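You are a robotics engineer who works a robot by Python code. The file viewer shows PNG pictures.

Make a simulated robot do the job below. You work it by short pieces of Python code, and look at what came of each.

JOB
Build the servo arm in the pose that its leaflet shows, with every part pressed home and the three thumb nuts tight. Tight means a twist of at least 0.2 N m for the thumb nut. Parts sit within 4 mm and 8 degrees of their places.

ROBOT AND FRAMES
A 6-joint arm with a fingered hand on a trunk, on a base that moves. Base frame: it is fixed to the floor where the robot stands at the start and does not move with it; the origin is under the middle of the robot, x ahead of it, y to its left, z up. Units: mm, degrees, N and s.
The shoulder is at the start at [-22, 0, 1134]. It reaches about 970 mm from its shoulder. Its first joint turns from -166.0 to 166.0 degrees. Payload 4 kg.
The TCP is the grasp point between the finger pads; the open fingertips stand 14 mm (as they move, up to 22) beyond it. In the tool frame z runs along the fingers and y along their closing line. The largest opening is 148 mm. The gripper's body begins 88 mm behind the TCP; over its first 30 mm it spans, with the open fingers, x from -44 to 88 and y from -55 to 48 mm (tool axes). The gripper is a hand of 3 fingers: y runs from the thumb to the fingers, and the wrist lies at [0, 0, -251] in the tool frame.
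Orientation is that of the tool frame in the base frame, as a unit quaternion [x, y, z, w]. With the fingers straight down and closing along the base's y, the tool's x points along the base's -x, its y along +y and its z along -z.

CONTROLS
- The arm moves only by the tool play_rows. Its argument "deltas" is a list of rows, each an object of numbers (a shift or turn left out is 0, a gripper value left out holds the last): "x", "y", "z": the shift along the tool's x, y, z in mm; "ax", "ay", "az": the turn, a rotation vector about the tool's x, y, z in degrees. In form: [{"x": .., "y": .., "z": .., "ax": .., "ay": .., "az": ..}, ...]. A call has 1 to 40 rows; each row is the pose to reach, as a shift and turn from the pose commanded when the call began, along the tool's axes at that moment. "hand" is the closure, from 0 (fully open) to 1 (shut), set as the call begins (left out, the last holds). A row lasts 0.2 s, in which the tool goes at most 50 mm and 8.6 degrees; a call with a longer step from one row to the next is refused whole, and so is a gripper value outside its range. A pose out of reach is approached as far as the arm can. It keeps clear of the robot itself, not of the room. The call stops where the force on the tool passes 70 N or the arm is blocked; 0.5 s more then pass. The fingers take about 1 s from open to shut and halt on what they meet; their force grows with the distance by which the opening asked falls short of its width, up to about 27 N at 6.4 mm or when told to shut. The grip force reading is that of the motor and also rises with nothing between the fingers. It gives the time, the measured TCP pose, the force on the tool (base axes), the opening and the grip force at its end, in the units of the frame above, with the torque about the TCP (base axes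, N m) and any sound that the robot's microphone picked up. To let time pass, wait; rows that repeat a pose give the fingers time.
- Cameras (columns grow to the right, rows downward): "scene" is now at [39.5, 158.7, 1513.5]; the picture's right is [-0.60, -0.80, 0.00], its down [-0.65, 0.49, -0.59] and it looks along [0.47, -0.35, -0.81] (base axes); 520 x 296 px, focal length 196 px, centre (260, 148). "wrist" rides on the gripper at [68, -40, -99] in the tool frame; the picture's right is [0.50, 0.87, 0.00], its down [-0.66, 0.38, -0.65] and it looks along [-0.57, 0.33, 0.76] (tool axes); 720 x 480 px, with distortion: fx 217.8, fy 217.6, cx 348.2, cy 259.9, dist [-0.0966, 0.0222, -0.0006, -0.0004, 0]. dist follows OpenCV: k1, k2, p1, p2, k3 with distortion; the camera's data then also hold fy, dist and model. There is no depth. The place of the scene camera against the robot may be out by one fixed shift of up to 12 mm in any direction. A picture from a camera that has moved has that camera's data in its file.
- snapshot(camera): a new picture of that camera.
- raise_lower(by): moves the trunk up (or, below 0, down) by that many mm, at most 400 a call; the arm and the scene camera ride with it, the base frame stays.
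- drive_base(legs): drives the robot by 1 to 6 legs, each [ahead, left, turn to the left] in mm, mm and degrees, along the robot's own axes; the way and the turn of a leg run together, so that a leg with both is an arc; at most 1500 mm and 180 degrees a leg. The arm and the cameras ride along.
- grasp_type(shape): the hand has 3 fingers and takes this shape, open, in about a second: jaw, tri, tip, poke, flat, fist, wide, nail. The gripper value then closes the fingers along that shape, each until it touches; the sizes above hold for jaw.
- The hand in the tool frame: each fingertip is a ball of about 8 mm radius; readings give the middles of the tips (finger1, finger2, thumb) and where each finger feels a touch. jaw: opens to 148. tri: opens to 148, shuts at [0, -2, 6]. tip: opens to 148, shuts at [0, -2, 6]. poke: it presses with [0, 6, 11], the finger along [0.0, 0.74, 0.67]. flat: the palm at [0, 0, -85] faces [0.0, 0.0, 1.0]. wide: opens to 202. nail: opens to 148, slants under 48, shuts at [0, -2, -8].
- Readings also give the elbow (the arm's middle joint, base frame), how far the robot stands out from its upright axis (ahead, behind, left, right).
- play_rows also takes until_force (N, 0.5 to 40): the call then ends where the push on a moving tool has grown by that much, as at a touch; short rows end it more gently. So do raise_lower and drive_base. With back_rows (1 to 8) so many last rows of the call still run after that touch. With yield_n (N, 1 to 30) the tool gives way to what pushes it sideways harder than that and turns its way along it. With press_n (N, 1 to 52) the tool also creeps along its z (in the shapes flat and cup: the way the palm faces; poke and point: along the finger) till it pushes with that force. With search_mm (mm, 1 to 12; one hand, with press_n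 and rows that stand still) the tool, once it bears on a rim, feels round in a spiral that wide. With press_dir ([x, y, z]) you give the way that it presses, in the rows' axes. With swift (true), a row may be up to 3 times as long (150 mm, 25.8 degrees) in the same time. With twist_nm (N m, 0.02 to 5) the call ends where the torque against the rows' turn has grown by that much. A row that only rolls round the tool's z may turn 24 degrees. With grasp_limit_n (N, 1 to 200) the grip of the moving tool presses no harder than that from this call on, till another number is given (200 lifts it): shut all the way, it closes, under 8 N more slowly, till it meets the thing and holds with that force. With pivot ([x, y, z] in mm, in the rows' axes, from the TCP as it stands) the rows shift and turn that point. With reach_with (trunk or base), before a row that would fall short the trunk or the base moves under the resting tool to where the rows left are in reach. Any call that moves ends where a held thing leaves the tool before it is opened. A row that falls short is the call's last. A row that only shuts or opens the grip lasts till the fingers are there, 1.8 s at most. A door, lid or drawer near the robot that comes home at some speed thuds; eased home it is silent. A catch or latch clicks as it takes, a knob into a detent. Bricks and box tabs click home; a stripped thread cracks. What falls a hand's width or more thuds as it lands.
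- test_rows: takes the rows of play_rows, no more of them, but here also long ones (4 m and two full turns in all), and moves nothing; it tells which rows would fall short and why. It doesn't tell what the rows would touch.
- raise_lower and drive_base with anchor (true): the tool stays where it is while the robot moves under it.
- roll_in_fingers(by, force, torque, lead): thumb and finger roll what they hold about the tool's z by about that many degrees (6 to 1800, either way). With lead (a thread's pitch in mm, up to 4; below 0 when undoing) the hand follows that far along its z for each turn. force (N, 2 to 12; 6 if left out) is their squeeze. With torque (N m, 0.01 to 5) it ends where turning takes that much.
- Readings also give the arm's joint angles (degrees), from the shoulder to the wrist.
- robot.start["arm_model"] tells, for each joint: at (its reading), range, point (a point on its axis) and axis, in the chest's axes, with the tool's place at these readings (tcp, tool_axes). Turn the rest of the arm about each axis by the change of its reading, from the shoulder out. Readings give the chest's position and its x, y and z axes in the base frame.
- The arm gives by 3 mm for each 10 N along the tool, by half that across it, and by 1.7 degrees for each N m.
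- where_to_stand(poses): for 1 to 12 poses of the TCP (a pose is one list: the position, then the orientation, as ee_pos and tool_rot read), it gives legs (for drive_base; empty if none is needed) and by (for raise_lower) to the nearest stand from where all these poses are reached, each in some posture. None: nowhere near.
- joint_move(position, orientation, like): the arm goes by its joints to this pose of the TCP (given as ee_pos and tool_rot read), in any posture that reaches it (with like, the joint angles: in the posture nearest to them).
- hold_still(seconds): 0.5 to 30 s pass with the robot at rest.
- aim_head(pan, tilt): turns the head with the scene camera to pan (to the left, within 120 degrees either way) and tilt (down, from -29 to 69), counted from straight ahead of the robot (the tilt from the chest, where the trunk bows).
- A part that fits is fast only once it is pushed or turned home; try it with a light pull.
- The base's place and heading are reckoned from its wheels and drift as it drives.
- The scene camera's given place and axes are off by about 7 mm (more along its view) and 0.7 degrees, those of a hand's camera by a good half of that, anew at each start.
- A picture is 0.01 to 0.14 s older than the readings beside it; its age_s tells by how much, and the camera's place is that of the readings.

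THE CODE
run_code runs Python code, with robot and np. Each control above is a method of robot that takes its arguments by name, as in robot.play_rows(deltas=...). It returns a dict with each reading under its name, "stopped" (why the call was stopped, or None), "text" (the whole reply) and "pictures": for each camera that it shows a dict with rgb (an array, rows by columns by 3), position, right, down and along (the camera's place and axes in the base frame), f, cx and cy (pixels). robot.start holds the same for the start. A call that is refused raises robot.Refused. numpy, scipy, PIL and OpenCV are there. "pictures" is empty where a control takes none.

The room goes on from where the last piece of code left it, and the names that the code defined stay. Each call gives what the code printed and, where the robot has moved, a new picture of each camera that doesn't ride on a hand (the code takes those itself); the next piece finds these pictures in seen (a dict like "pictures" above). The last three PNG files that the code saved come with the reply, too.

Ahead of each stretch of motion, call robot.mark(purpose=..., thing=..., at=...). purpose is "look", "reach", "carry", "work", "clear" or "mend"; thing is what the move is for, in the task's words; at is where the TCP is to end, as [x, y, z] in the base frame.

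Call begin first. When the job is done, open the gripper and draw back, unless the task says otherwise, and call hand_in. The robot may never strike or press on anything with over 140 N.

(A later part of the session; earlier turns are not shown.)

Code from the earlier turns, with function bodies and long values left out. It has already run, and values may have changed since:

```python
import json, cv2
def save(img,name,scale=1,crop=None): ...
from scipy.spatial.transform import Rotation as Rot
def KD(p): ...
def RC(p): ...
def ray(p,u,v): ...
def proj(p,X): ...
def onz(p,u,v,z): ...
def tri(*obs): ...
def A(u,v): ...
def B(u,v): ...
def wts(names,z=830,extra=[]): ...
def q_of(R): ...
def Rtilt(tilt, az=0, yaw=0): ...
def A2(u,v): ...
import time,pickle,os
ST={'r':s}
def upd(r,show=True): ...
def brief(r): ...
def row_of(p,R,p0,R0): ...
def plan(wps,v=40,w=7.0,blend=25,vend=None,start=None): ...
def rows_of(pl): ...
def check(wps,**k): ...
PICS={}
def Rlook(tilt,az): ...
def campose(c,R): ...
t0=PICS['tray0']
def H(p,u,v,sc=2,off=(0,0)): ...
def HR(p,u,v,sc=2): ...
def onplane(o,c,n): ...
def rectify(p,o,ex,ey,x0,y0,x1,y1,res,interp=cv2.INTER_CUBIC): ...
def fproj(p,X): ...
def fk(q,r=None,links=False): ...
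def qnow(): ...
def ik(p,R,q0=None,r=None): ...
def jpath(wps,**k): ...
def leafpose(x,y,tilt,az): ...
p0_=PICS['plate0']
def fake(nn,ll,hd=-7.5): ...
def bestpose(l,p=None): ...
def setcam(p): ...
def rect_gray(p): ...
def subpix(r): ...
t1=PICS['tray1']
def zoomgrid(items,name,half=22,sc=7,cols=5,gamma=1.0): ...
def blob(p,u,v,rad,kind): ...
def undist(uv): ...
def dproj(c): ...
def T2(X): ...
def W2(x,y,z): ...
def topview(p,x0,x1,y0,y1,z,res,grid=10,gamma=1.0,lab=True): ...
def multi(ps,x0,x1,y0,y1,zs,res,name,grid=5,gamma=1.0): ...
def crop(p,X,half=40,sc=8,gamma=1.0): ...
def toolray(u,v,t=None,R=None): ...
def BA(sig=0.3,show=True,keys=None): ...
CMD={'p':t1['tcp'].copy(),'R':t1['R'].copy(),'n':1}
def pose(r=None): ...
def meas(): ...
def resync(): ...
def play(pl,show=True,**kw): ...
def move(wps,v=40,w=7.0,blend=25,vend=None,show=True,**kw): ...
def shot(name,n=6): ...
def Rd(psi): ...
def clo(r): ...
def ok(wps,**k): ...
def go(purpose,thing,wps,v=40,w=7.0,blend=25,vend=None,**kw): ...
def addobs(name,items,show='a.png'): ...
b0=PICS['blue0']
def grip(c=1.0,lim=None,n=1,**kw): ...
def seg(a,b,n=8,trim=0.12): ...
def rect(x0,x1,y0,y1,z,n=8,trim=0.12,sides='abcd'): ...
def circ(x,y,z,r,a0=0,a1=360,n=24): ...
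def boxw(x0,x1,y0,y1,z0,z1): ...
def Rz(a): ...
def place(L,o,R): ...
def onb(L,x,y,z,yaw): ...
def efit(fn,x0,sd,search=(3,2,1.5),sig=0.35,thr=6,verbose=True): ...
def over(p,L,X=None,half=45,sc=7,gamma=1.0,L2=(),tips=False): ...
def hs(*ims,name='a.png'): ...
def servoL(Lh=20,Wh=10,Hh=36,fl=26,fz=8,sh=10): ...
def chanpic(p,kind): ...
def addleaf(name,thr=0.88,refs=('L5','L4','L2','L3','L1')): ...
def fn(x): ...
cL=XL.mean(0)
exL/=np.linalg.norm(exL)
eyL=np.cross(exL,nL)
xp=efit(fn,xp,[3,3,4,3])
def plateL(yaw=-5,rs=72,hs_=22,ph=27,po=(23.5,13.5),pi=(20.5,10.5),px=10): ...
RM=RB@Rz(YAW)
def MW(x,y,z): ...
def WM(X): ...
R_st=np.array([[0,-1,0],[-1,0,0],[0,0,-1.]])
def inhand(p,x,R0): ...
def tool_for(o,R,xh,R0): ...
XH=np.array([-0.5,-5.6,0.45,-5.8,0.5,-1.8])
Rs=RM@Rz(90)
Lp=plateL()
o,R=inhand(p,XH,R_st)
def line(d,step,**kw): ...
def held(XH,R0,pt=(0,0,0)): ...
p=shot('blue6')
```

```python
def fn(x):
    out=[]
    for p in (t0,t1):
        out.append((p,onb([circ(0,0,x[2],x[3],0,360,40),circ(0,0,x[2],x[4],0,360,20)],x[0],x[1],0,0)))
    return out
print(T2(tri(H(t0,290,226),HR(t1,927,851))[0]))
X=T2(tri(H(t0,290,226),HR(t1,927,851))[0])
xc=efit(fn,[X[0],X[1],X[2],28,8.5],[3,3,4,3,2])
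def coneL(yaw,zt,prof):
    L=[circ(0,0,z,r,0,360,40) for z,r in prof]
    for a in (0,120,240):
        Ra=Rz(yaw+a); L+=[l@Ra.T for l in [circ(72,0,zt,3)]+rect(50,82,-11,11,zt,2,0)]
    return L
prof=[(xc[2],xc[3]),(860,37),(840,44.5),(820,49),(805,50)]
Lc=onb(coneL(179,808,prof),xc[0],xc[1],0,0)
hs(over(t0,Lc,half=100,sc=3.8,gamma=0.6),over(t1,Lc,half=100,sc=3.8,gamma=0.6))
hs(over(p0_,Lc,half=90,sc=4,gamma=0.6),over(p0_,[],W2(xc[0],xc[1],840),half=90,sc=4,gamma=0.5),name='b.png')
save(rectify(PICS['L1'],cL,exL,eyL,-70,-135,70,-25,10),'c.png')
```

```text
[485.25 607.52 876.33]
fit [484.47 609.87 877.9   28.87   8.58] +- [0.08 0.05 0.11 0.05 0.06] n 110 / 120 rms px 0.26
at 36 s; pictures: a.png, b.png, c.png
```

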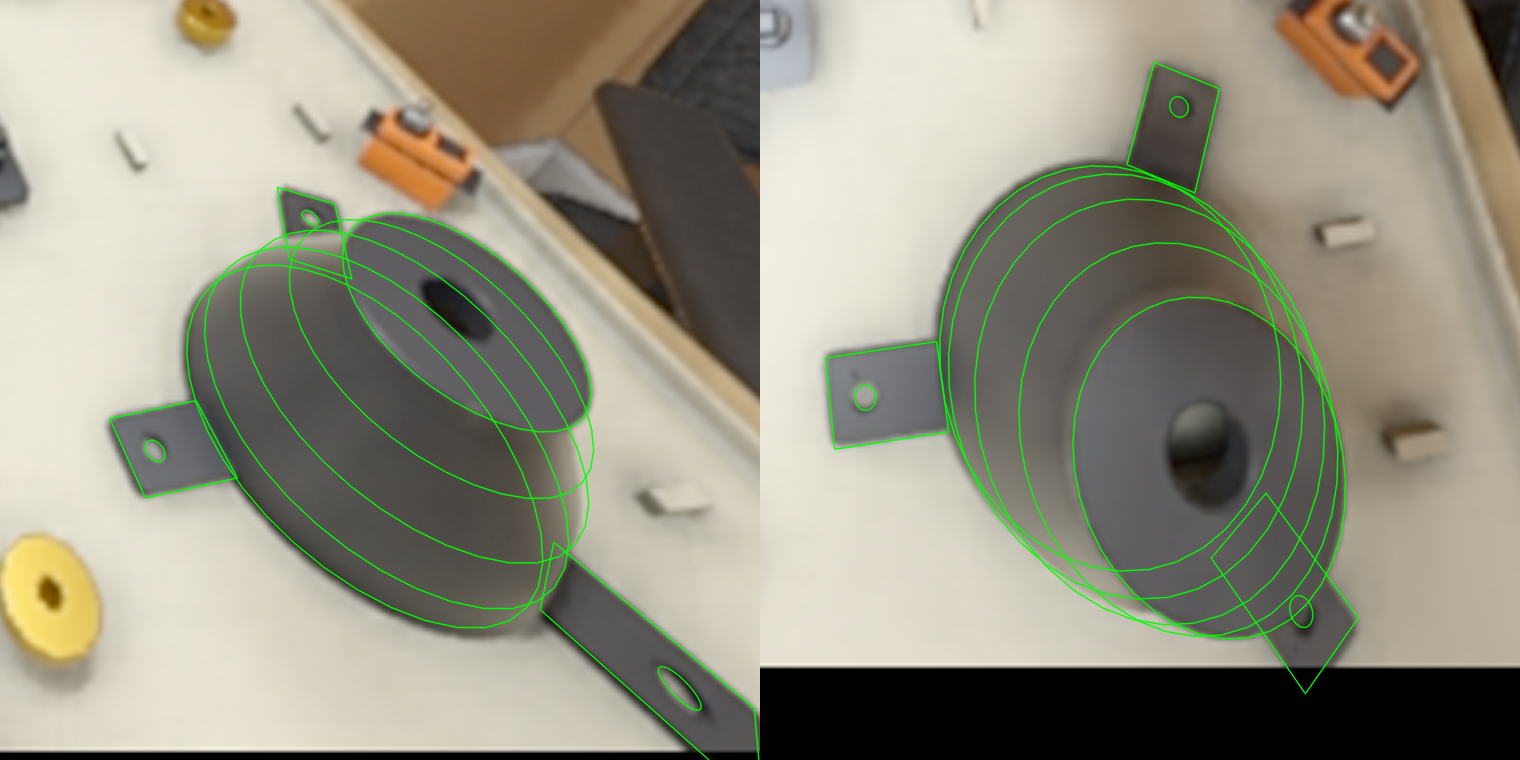

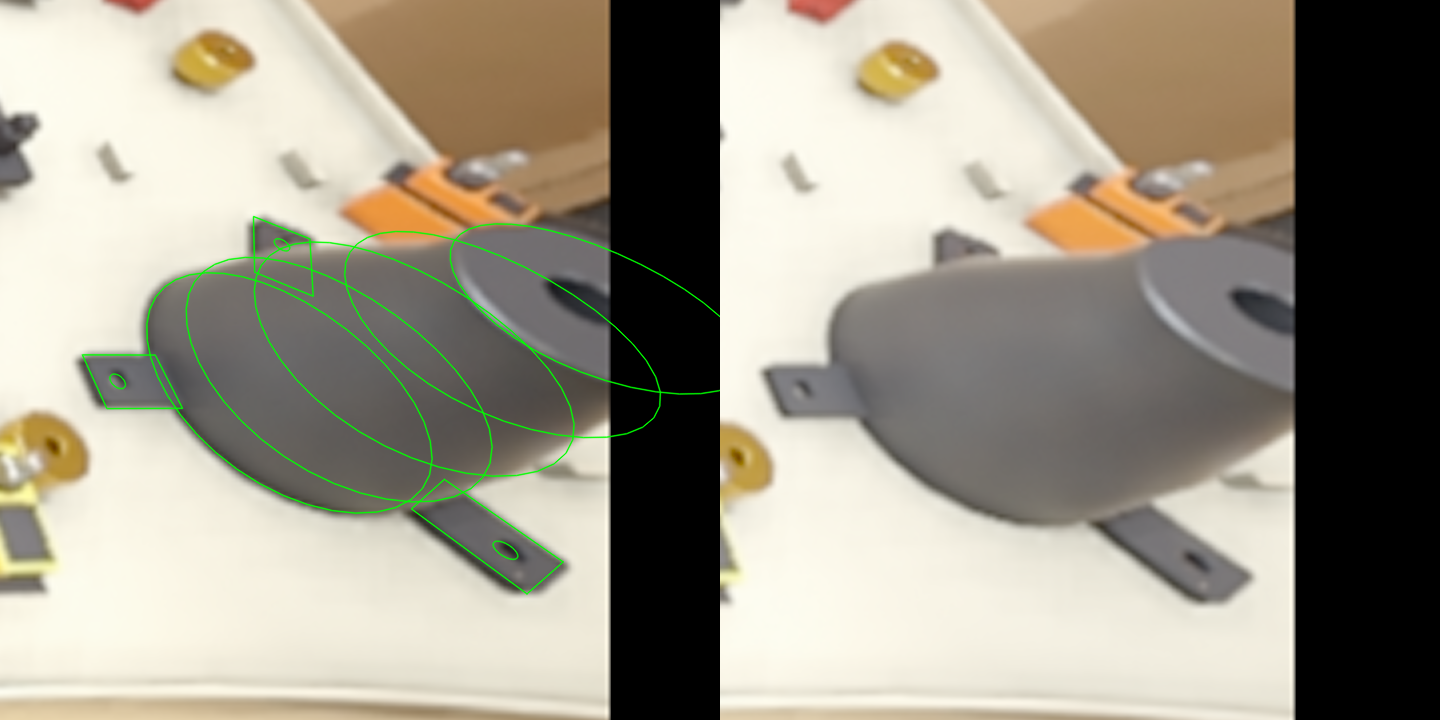

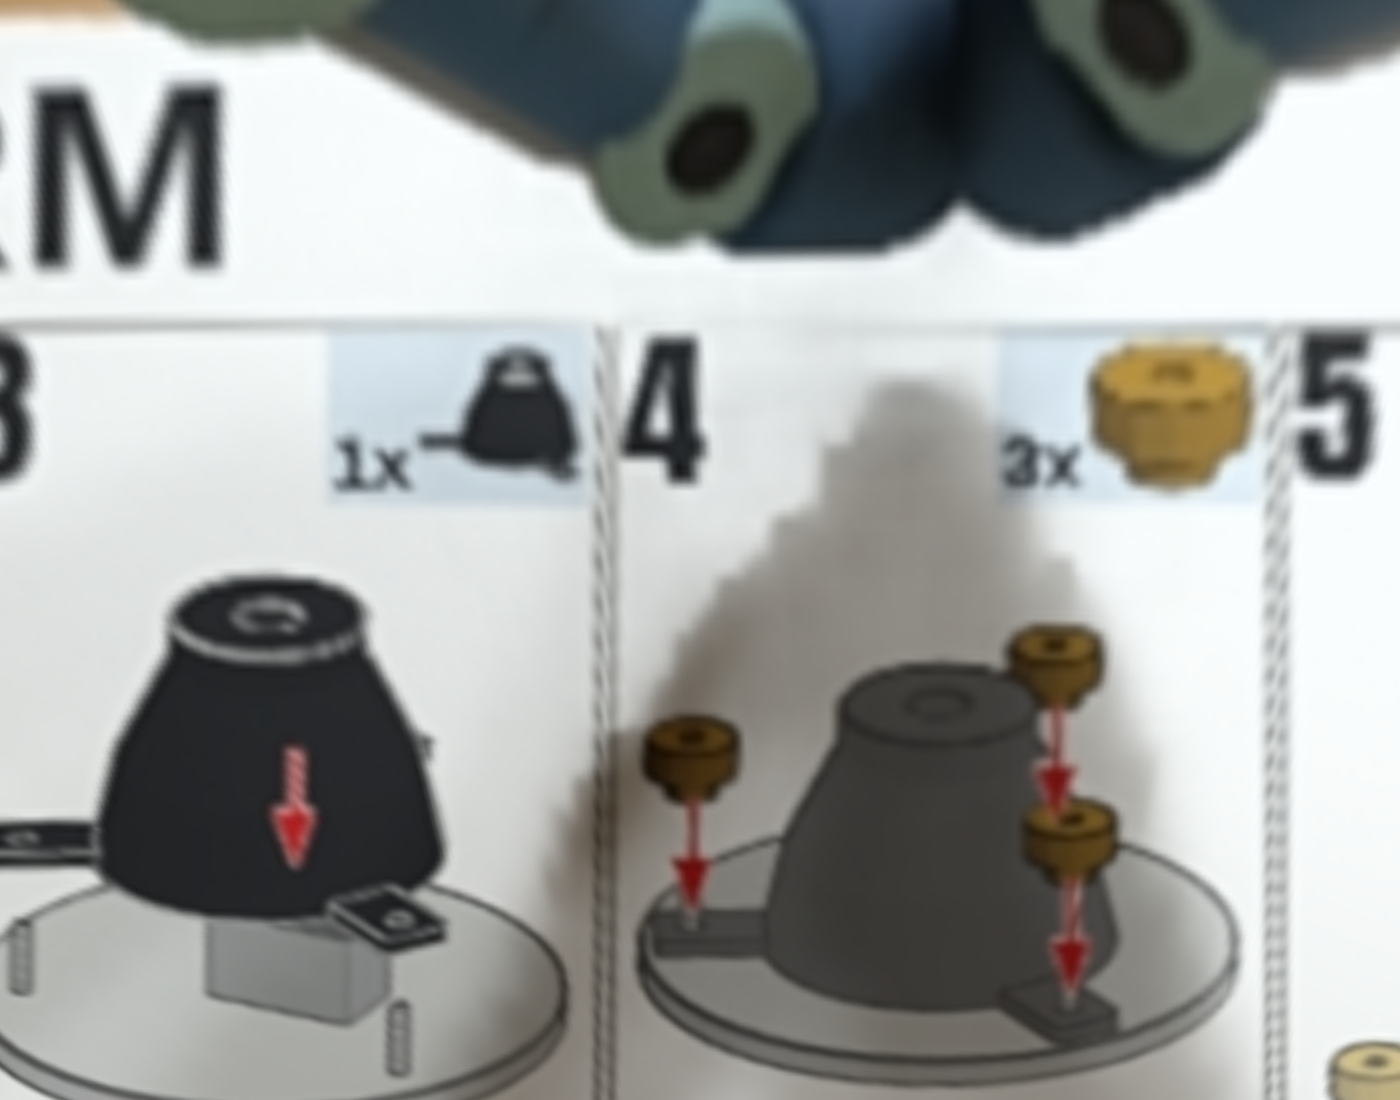

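```python
def release_go(purpose,thing,wps,c,pre=1,v=40,w=7.0,blend=25,vend=None,**kw):
    """open the fingers as the path starts, with a slow first row"""
    if not ok(wps,v=v,w=w,blend=blend): raise RuntimeError('not in reach')
    pl=plan(wps,v,w,blend,vend); p_,R_=pose()
    d=pl[0][0]-p_; pl=[(p_+d*0.06*(i+1)/pre,R_) for i in range(pre)]+pl
    robot.mark(purpose=purpose,thing=thing,at=[float(x) for x in wps[-1][0]])
    while pl:
        n=len(pl) if len(pl)<=40 else (len(pl)+1)//2
        r=play(pl[:n],hand=c,**kw); pl=pl[n:]
        if r['stopped']: break
    return r
p_,R_=pose()
Cc=W2(484.5,609.9,0)
release_go('reach','cone',[(p_+[0,0,60],R_),(W2(200,610,935),Rd(45)),(Cc+[0,0,935],Rd(-1)),(Cc+[0,0,831],Rd(-1))],clo(68),w=8,vend=8)
p=shot('cone0'); save(p['rgb'][::-1,::-1],'a.png',2)
hs(over(p,Lc,X=p['tcp'],half=190,sc=3,gamma=0.6,tips=True),name='b.png')
```

```text
t 40.4 bench [484.59 607.64 832.85] off [ 0.09 -2.26  1.85] [-0.16 -0.06  0.06] F [ 0.15 -0.38  0.4 ] T [-0.03 -0.   -0.01] open 120.7 gf 0.0 stop None
    fingertips: [[59.1, 34.2, 6.1], [-58.4, 34.5, 6.3], [-0.2, -67.8, 5.7]]
    joint angles: [23.6, 37.4, 0.0, 110.3, 6.0, 26.1, -118.0]
at 40 s; pictures: scene, a.png, b.png
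```

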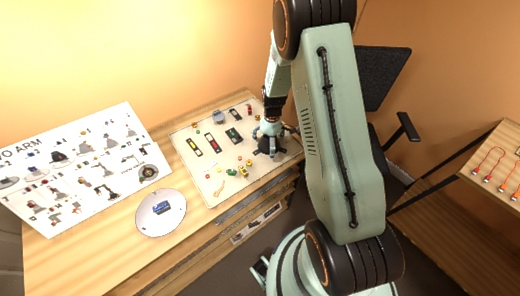

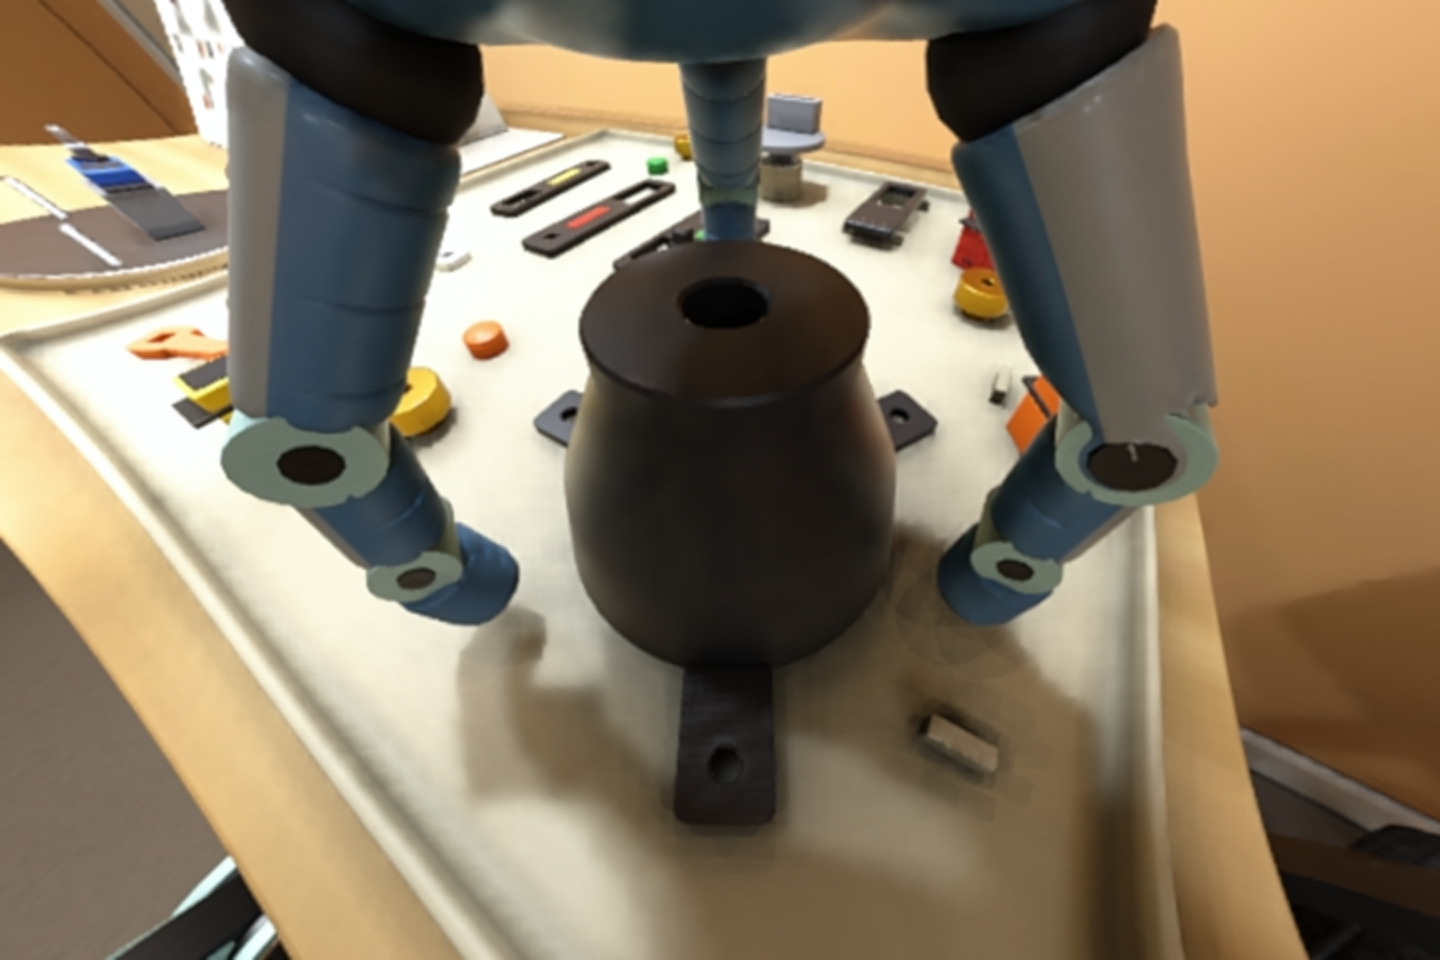

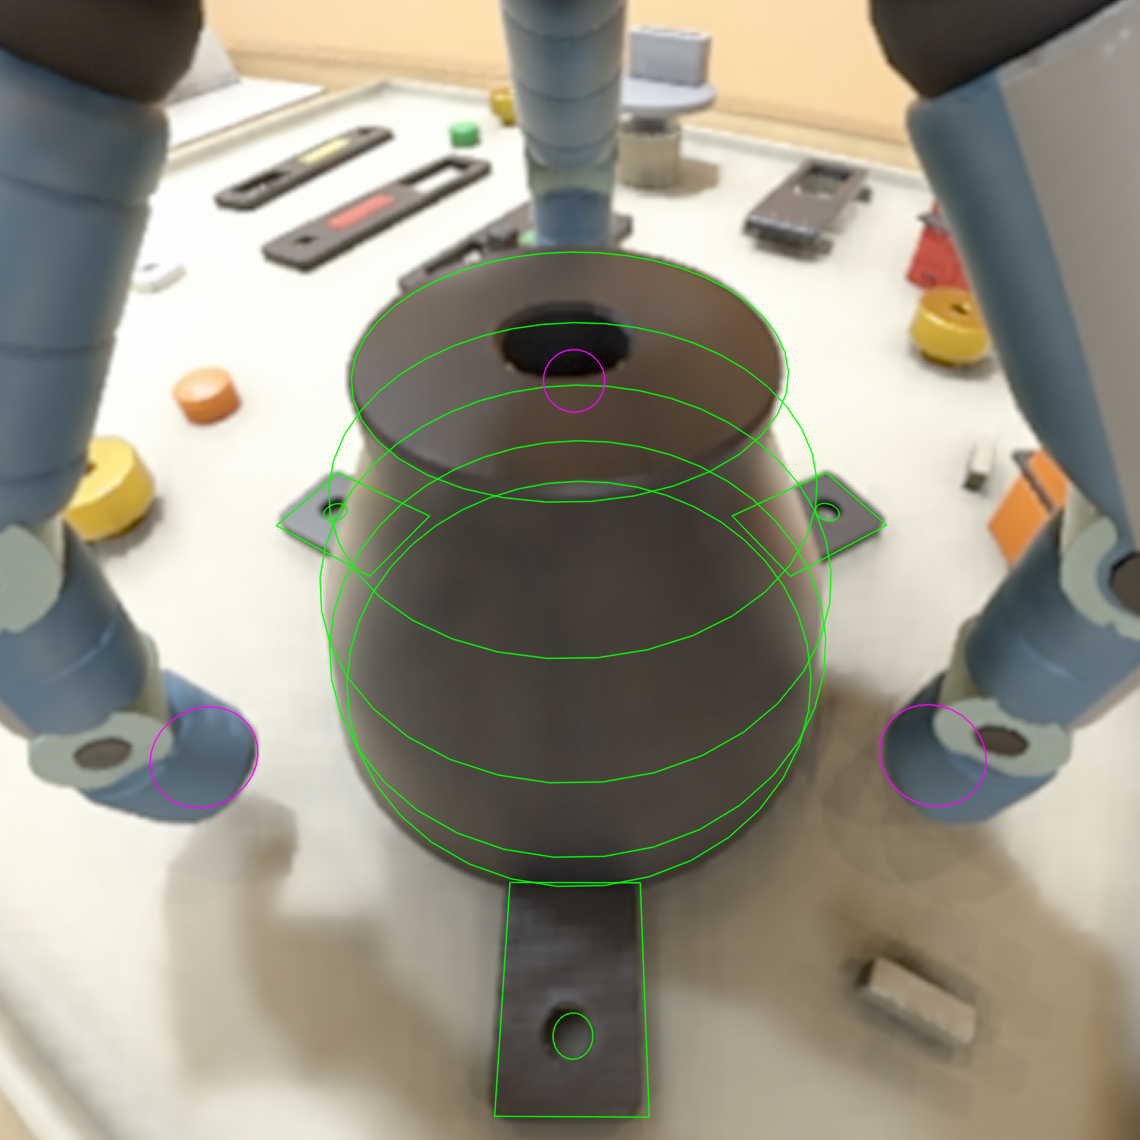

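```python
p_,R_=pose()
r=play([(p_+W2(0,2,-1.5),R_)],hand=1.0,grasp_limit_n=15)
r=grip(1.0) if r['grip_force']<12 else r
p=shot('cone1')
hs(over(p,Lc,X=p['tcp'],half=190,sc=3,gamma=0.6,tips=True))
```

```text
t 41.0 bench [484.68 609.54 831.61] off [ 0.09 -0.11  0.26] [0.01 0.01 0.  ] F [ 0.5  -0.74  0.3 ] T [-0.02  0.02  0.01] open 111.6 gf 0.0 stop None
    fingertips: [[54.9, 31.0, 5.9], [-54.1, 31.7, 6.2], [0.4, -62.6, 6.2]]
    joint angles: [23.5, 37.7, 0.0, 109.9, 6.0, 26.2, -117.9]
t 41.7 bench [484.82 609.98 832.12] off [0.19 0.39 0.64] [ 0.15 -0.09  0.01] F [-0.19 -0.13  0.4 ] T [ 0.03 -0.04 -0.01] open 94.8 gf 0.1 stop None
    mean force: [-0.05, 0.08, 0.04]
    fingertips: [[46.4, 25.9, 5.9], [-46.1, 26.2, 6.0], [0.3, -56.4, 6.1]]
    touch: [[41.6, 21.6, 8.1], [-40.9, 22.9, 8.3], -]
    joint angles: [23.5, 37.6, 0.0, 109.9, 6.0, 26.1, -117.9]
at 42 s; pictures: scene, a.png
```

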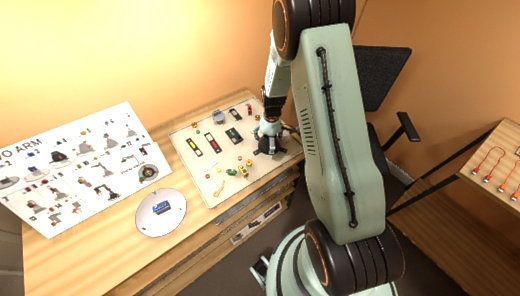

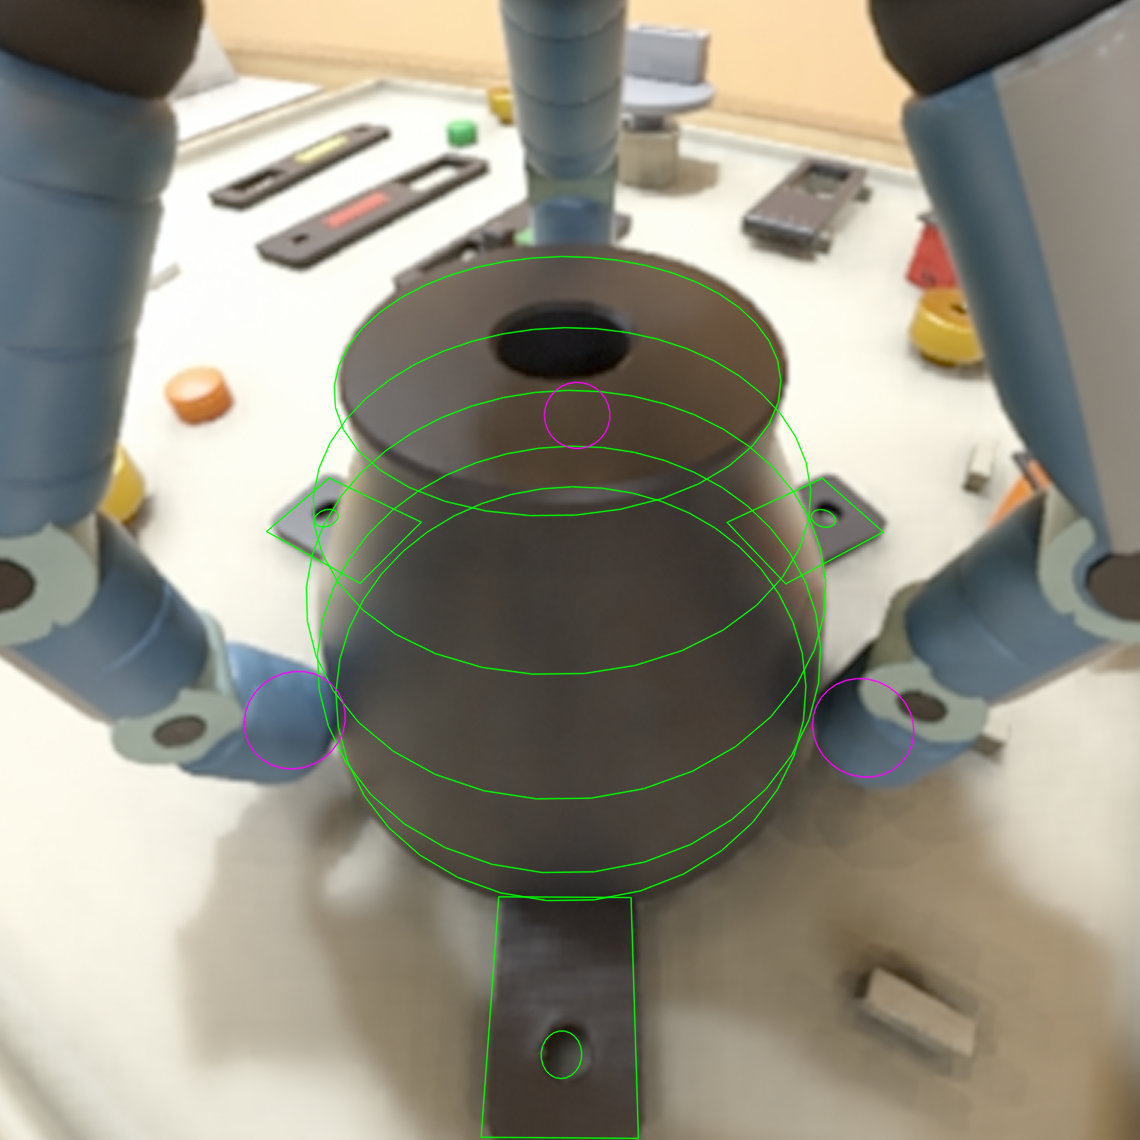

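```python
r=grip(1.0,n=3)
p=shot('cone1')
hs(over(p,Lc,X=p['tcp'],half=190,sc=3,gamma=0.6,tips=True))
```

```text
t 42.6 bench [484.72 609.73 832.17] off [0.03 0.01 0.48] [ 0.06 -0.04  0.  ] F [-0.23 -0.53 -0.2 ] T [-0.01  0.02  0.01] open 87.7 gf 15.6 stop None
    mean force: [-0.03, 0.13, 0.07]
    fingertips: [[44.8, 25.1, 6.2], [-45.0, 25.5, 5.8], [-0.5, -53.0, 5.8]]
    touch: [[40.9, 22.3, 8.3], [-40.8, 22.3, 6.6], [-0.9, -49.1, 7.1]]
    joint angles: [23.5, 37.6, 0.0, 109.9, 6.0, 26.2, -117.9]
at 43 s; pictures: scene, a.png
```

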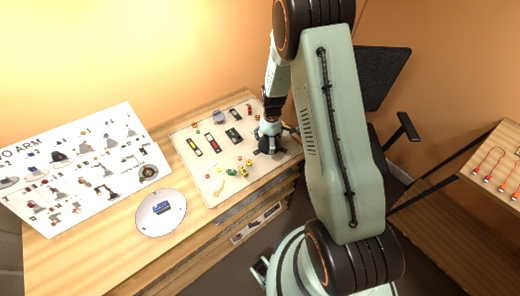

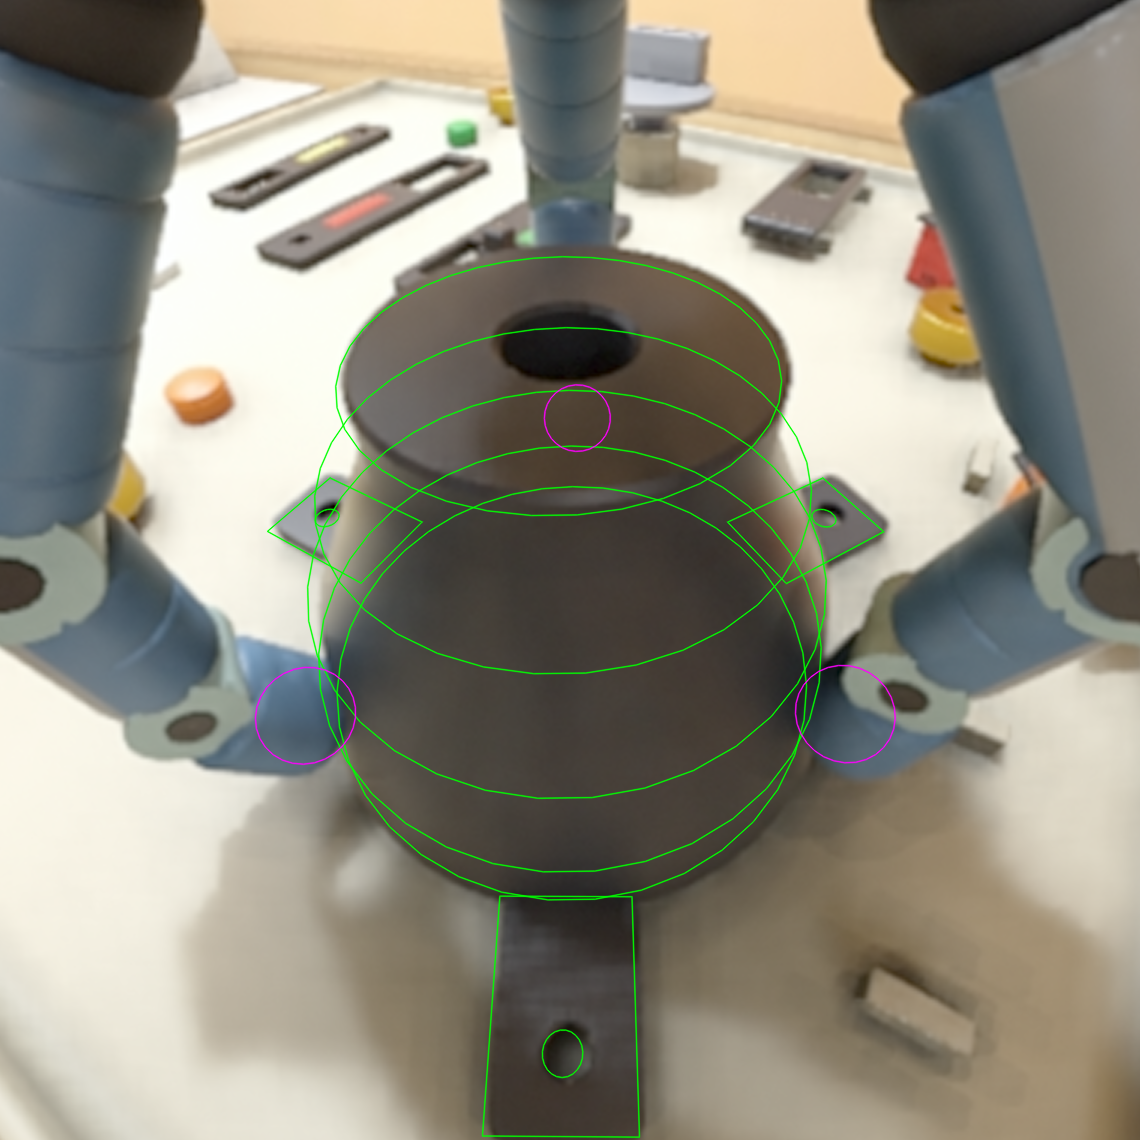

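```python
p_,R_=pose(); Rp=Rd(25)
Ph=MW(0,0,28+30)+Rp@[0,1,0]
go('carry','cone',[(p_+[0,0,82],R_),(Ph+[0,0,46],Rp),(Ph,Rp)],v=40,blend=22,vend=6)
p=shot('cone2'); save(p['rgb'][::-1,::-1],'a.png',2)
```

```text
t 46.4 bench [ -5.56 613.4  867.82] off [ 0.3   3.34 -0.38] [-0.12 -0.16 -0.19] F [ 0.02  0.61 -0.3 ] T [-0.02  0.02  0.01] open 87.1 gf 14.6 stop None
    fingertips: [[44.8, 25.1, 6.2], [-45.0, 25.5, 5.8], [-0.5, -53.0, 5.8]]
    touch: [[39.5, 21.9, 6.6], [-41.5, 22.0, 6.9], [0.4, -47.7, 6.2]]
    joint angles: [-34.7, 39.2, 0.0, 98.2, -6.8, 37.1, -75.0]
at 46 s; pictures: scene, a.png
```

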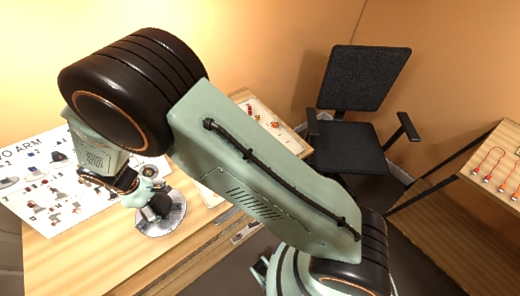

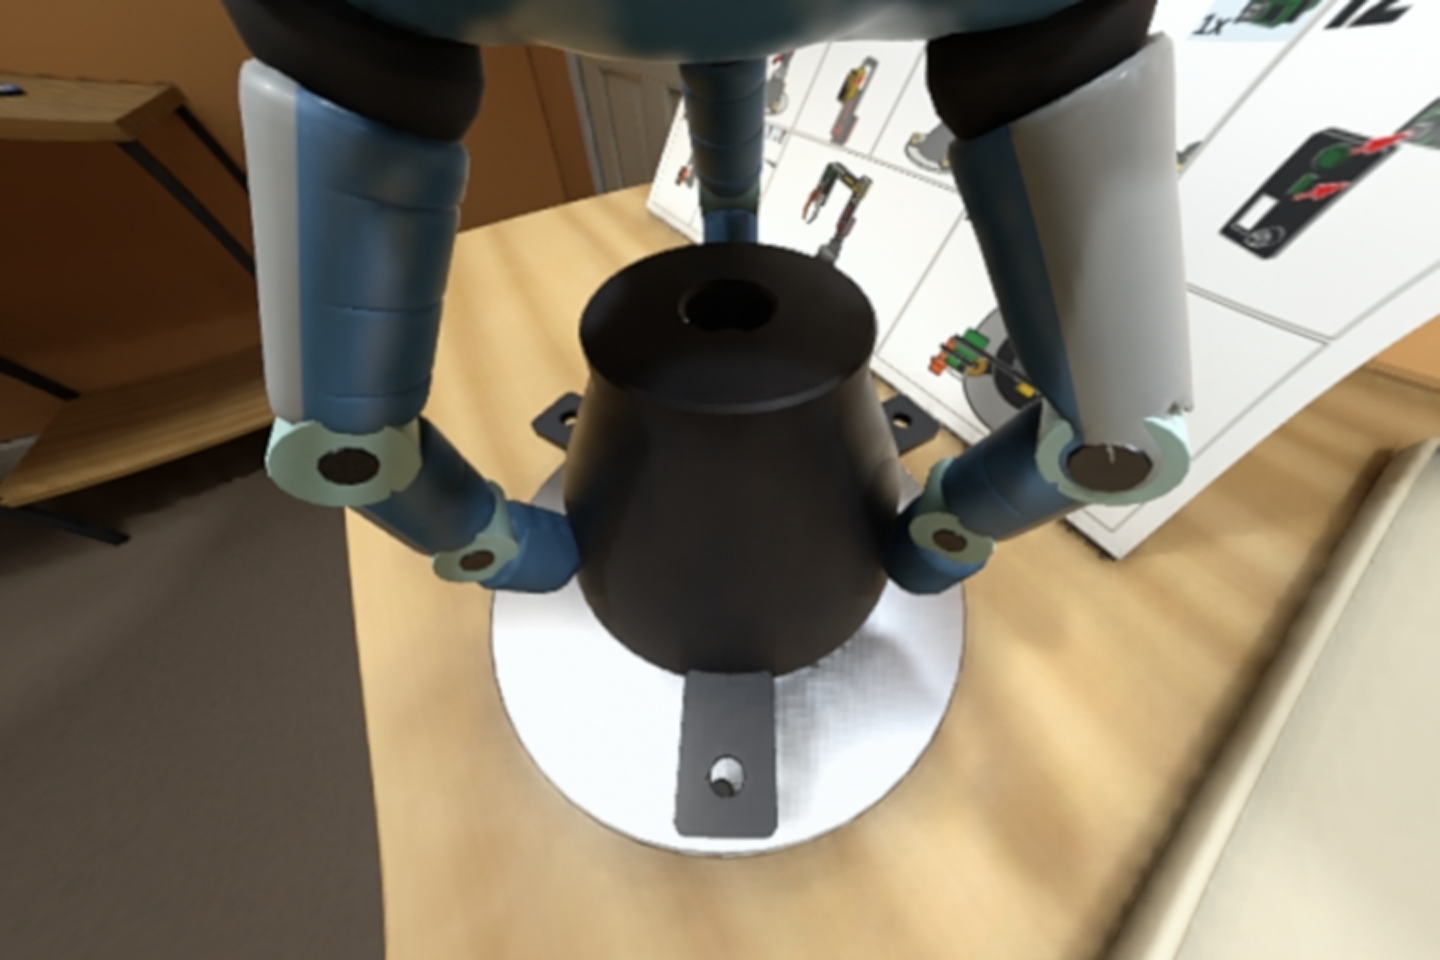

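```python
import re
def dry(**row):
    t=robot.test_rows(deltas=[row])['text']; m=re.search(r'base frame\): (\[\[.*\]\])',t); return np.array(json.loads(m.group(1)))
def cmdpose():
    D=1500.;a,b,c,d=dry(x=D),dry(x=-D),dry(y=D),dry(y=-D)
    ex_=(a-b).mean(0);ey_=(c-d).mean(0);M=np.stack([ex_/(2*D),ey_/(2*D),np.cross(ex_,ey_)/(4*D*D)],1);R=Rot.from_matrix(M).as_matrix()
    return (a+b+c+d).mean(0)/4-R@np.mean(ST['r']['fingertips'],0),R
t_=time.time();pc,Rc=cmdpose();print(time.time()-t_)
pm,Rm=meas();print('cmd-meas',T2(pc-pm),T2(Rot.from_matrix(Rc@Rm.T).as_rotvec(degrees=True)))
c2=PICS['cone2'];c0=PICS['cone0'];c1=PICS['cone1']
def coneE(x,rtop=29.,hr=3.5):
    L=[circ(0,0,x[0],x[1],100,260,20),]
    L+=[circ(72,0,0,x[2],0,360,16),seg((52,-11,0),(80,-11,0)),seg((52,11,0),(80,11,0)),seg((x[3],-9,0),(x[3],9,0))]
    L+=[l@Rz(120).T for l in [seg((72,-11,0),(81,-11,0),4),seg((x[3],-9,0),(x[3],9,0))]]+[l@Rz(240).T for l in [seg((72,11,0),(81,11,0),4),seg((x[3],-9,0),(x[3],9,0))]]
    return L
def fn(x): return [(c0,onb(coneE(x[4:]),*x[:4])),(t1,onb([circ(0,0,x[4],x[5],0,360,30)]+[l@Rz(240).T for l in coneE(x[4:])[1:5]],*x[:4]))]
x0=efit(fn,[484.5,609.9,808.5,299,69.5,29,3.4,82],[1,1,1.5,1,1.5,.5,.5,.7]); dims=x0[4:]
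R_ct=Rz(-30)@np.diag([1,-1,-1.])
def fn(x): return [(c2,place(coneE(dims),*inhand(c2,x,R_ct)))]
XC=efit(fn,[0,-1,23.5,0,0,0],[2,2,1,2,2,2])
def fnp(x): return [(c2,onb([circ(0,0,0,xp[3],-90,20,40)],x[0],x[1],xp[2],0))]
xq=efit(fnp,xp[:2],[2,2])
hs(over(c2,fn(XC)[0][1]+fnp(xq)[0][1],X=c2['tcp']+[0,0,-20],half=170,sc=3.3,gamma=0.6,L2=plateL()[:6]))
o,R=inhand(c2,XC,R_ct);print('cone in model',WM(o),Rot.from_matrix(RM.T@R@Rz(30)).as_rotvec(degrees=True))
```

```text
4.508233547210693
cmd-meas [-0.79  0.22 -0.14] [ 0.22  0.08 -0.07]
fit [484.22 610.   808.96 298.44  69.67  28.85   3.34  82.86] +- [0.05 0.04 0.11 0.04 0.14 0.08 0.05 0.06] n 138 / 154 rms px 0.31
fit [-0.86 -0.75 23.16 -0.28 -0.24  0.46] +- [0.05 0.06 0.05 0.08 0.12 0.06] n 74 / 84 rms px 0.27
fit [ -4.73 610.53] +- [0.05 0.05] n 38 / 40 rms px 0.25
cone in model [-0.69  3.57 34.5 ] [-0.01  0.2  -0.65]
at 46 s; pictures: scene, a.png
```

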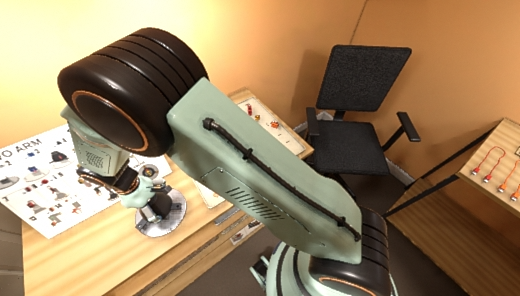

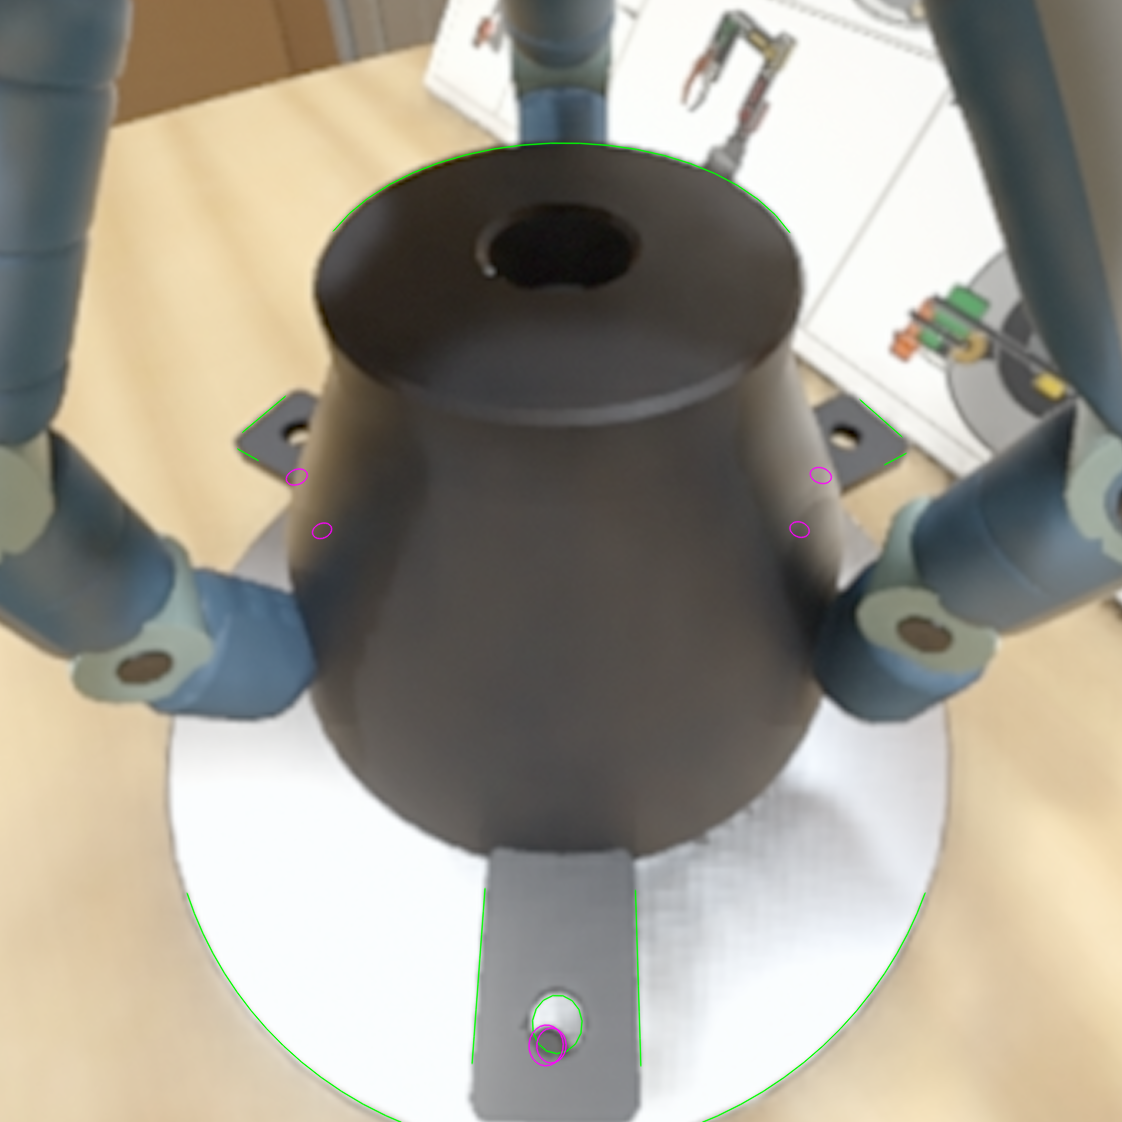

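```python
def sync():
    p,R=cmdpose(); CMD.update(p=p,R=R,n=5); return p,R
def corr(pic,pt,Rt):
    """commanded pose that takes the tool from where the picture was taken to pt,Rt"""
    pc,Rc=pose(); return pc+(pt-pic['tcp']),Rt@pic['R'].T@Rc
def play(pl,show=True,**kw):
    r=upd(robot.play_rows(deltas=rows_of(pl),**kw),False)
    free=not r['stopped'] and not any(k in kw for k in('press_n','yield_n','search_mm'))
    if free: CMD['p'],CMD['R']=pl[-1][0].copy(),pl[-1][1].copy()
    else: sync()
    p,R=meas(); dv=p-CMD['p'];dr=Rot.from_matrix(R@CMD['R'].T).as_rotvec(degrees=True)
    if show:
        F=np.array(r['wrist_force']);Tq=np.array(r['torque'])
        print('t',r['time_s'],'bench',T2(p),'off',T2(dv),T2(dr),'F',T2(F),'T',T2(Tq),'open',r['opening'],'gf',r['grip_force'])
        known=('time_s','ee_pos','tool_rot','wrist_force','torque:','opening','grip_force','shape','elbow','trunk travel','robot x','stands out','chest','head pan','joints allow')
        for l in r['text'].split('\n'):
            if not l.startswith(known): print('   ',l)
    return r
CMD.update(p=pc,R=Rc)
def conepose(z): return corr(c2,*tool_for(MW(0.2,0.05,z),RM@Rz(-30),XC,R_ct))
W=[conepose(z) for z in (33,31,28.5,26.5,24.5,22,19,16,13,10,7.5,5.5,4,2.5,1)]
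robot.mark(purpose='carry',thing='cone',at=list(W[-3][0]))
r=play(W,until_force=6)
print('leg top in model',held(XC,R_ct))
p=shot('cone3');hs(over(p,plateL()[:6],X=p['tcp']+[0,0,-20],half=170,sc=3.3,gamma=0.6))
```

```text
t 50.0 bench [ -5.34 609.73 838.75] off [ 0.4  -0.44  0.74] [ 0.    0.11 -0.15] F [0.29 0.85 1.6 ] T [ 0.04 -0.05 -0.01] open 87.1 gf 14.6
    fingertips: [[44.8, 25.1, 6.2], [-45.0, 25.5, 5.8], [-0.5, -53.0, 5.8]]
    touch: [[39.9, 22.4, 7.0], [-41.4, 22.2, 6.5], [0.4, -47.9, 7.0]]
    joint angles: [-34.7, 42.2, 0.0, 98.5, -7.5, 33.8, -74.7]
    stopped in row 15: the force on the tool changed by as much as was asked; the commanded pose now lies on the row's line, as far along as the tool got
leg top in model [-0.04  0.38  5.4 ]
at 50 s; pictures: scene, a.png
```

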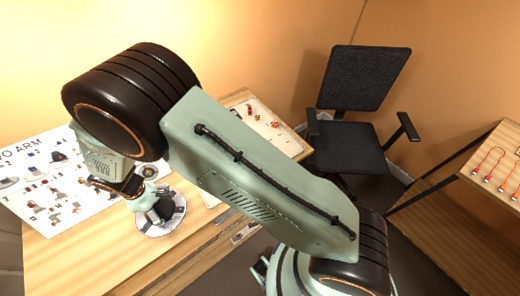

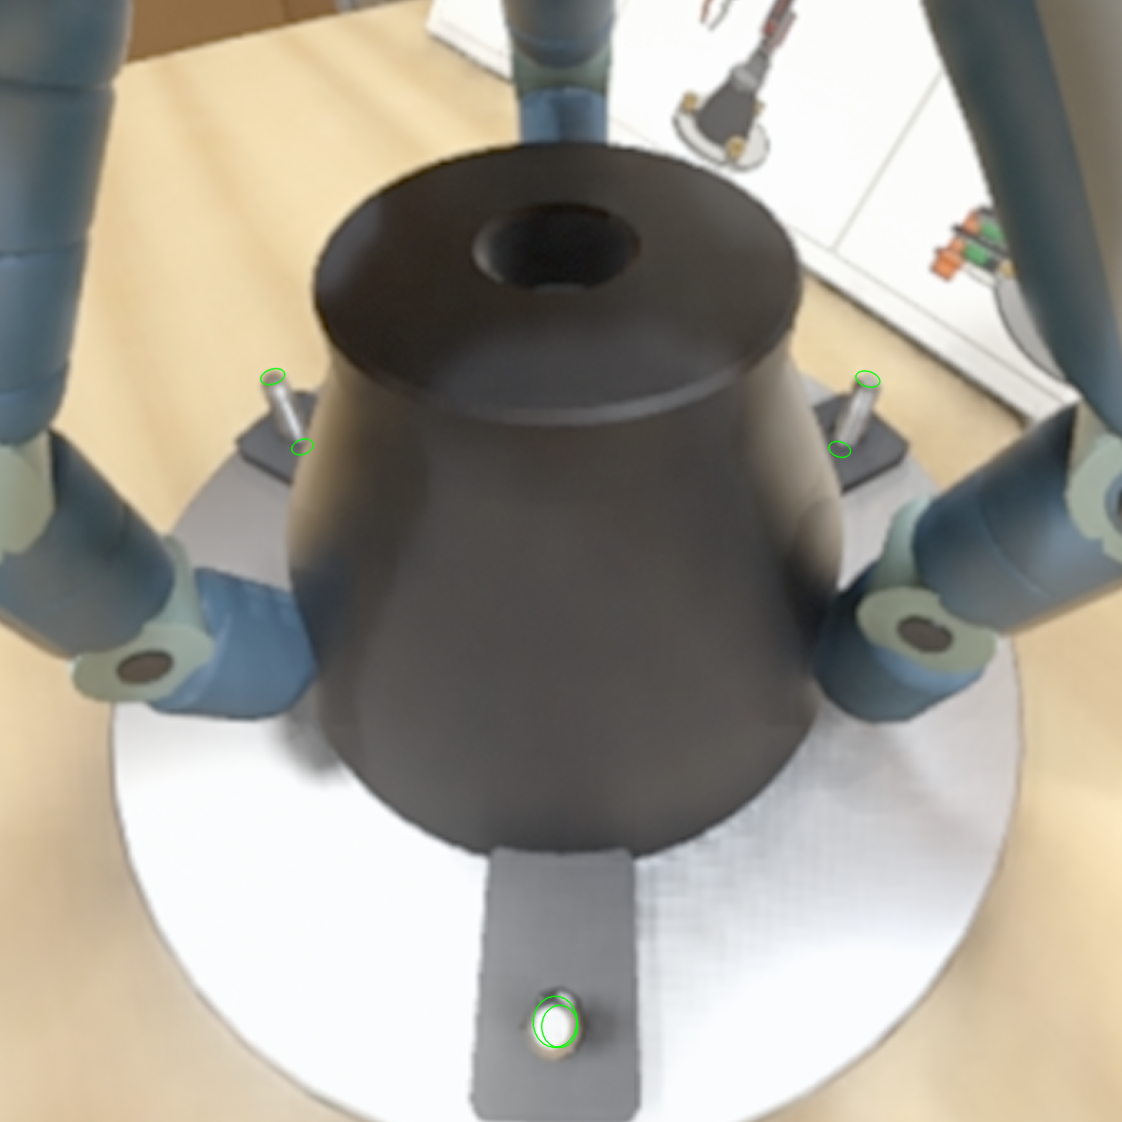

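```python
robot.mark(purpose='work',thing='cone',at=list(pose()[0]))
r=line([0,0,-7],1.5,until_force=14)
print('leg top in model',held(XC,R_ct))
p=shot('cone4');c4=p
def fn(x): return [(c4,[l for l in onb(coneE(dims),*x[:4])])]
x=efit(fn,[xp[0],xp[1],815,-35],[2,2,2,2]);print(WM(W2(*x[:3])))
```

```text
t 51.9 bench [ -5.3  609.31 838.48] off [ 0.46 -0.9   1.02] [ 0.13  0.01 -0.06] F [-0.71 -1.51  3.3 ] T [ 0.03 -0.02  0.01] open 87.1 gf 15.0
    fingertips: [[44.8, 25.1, 6.2], [-44.8, 24.5, 6.4], [-0.5, -53.0, 5.8]]
    touch: [[39.2, 21.8, 6.8], [-40.7, 21.6, 7.1], [-0.1, -47.9, 6.5]]
    joint angles: [-34.8, 42.2, 0.0, 98.6, -7.8, 33.7, -74.4]
    stopped in row 5: the force on the tool changed by as much as was asked; the commanded pose now lies on the row's line, as far along as the tool got
leg top in model [0.07 0.02 5.13]
fit [ -4.66 610.63 815.16 -35.28] +- [0.05 0.06 0.05 0.06] n 73 / 84 rms px 0.29
[0.28 0.17 4.96]
at 52 s; pictures: scene
```

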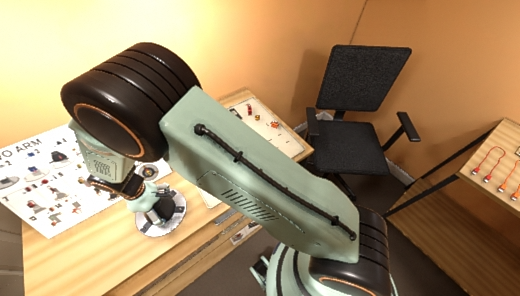

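```python
def nutL(r=13.5,h=17.5,hk=11,rb=8): return [circ(0,0,0,r,n=40),circ(0,0,-hk,r,n=40),circ(0,0,-h,rb,n=30),circ(0,0,0,2.7)]
NUT={}
def fn(x): return [(p,onb([circ(0,0,0,x[3],a,b,24),circ(0,0,0,x[4],0,360,12)],*x[:3],0)) for p,a,b in ((b0,0,360),(t1,90,330),(t0,-50,130))]
x=efit(fn,[357.3,582.6,821.8,13.5,2.7],[1,1,1.5,1,.5],search=(2,1.5)); NUT[3]=x[:3]
hs(*[over(p,onb(nutL(x[3]),*x[:3],0),half=h,sc=190/h,gamma=0.8) for p,h in ((b0,40),(t1,28),(c0,32),(p0_,22))])
X,e=tri(HR(b0,1273,626),HR(t1,899,504),H(t0,424,386)); print(T2(X),e); NUT[2]=T2(X)
X,e=tri(HR(b0,799,276),H(t0,727,454)); print(T2(X),e,T2(onz(*HR(b0,799,276),821.8)),T2(onz(*H(t0,727,454),821.8))); NUT[1]=T2(onz(*H(t0,727,454),821.8))
hs(*[over(p,onb(nutL(x[3]),*NUT[k],0),half=h,sc=150/h,gamma=0.8) for p,h,k in ((b0,36,2),(t1,20,2),(c0,24,2),(b0,16,1),(t0,12,1))],name='b.png')
```

```text
fit [357.55 582.38 822.22  13.09   3.12] +- [0.05 0.06 0.17 0.05 0.05] n 100 / 108 rms px 0.28
[536.19 766.44 823.43] [2.2, 0.5, 2.7]
[270.04 902.22 824.31] [1.3, 1.3] [268.14 908.94 821.8 ] [269.6  903.34 821.8 ]
at 52 s; pictures: a.png, b.png
```

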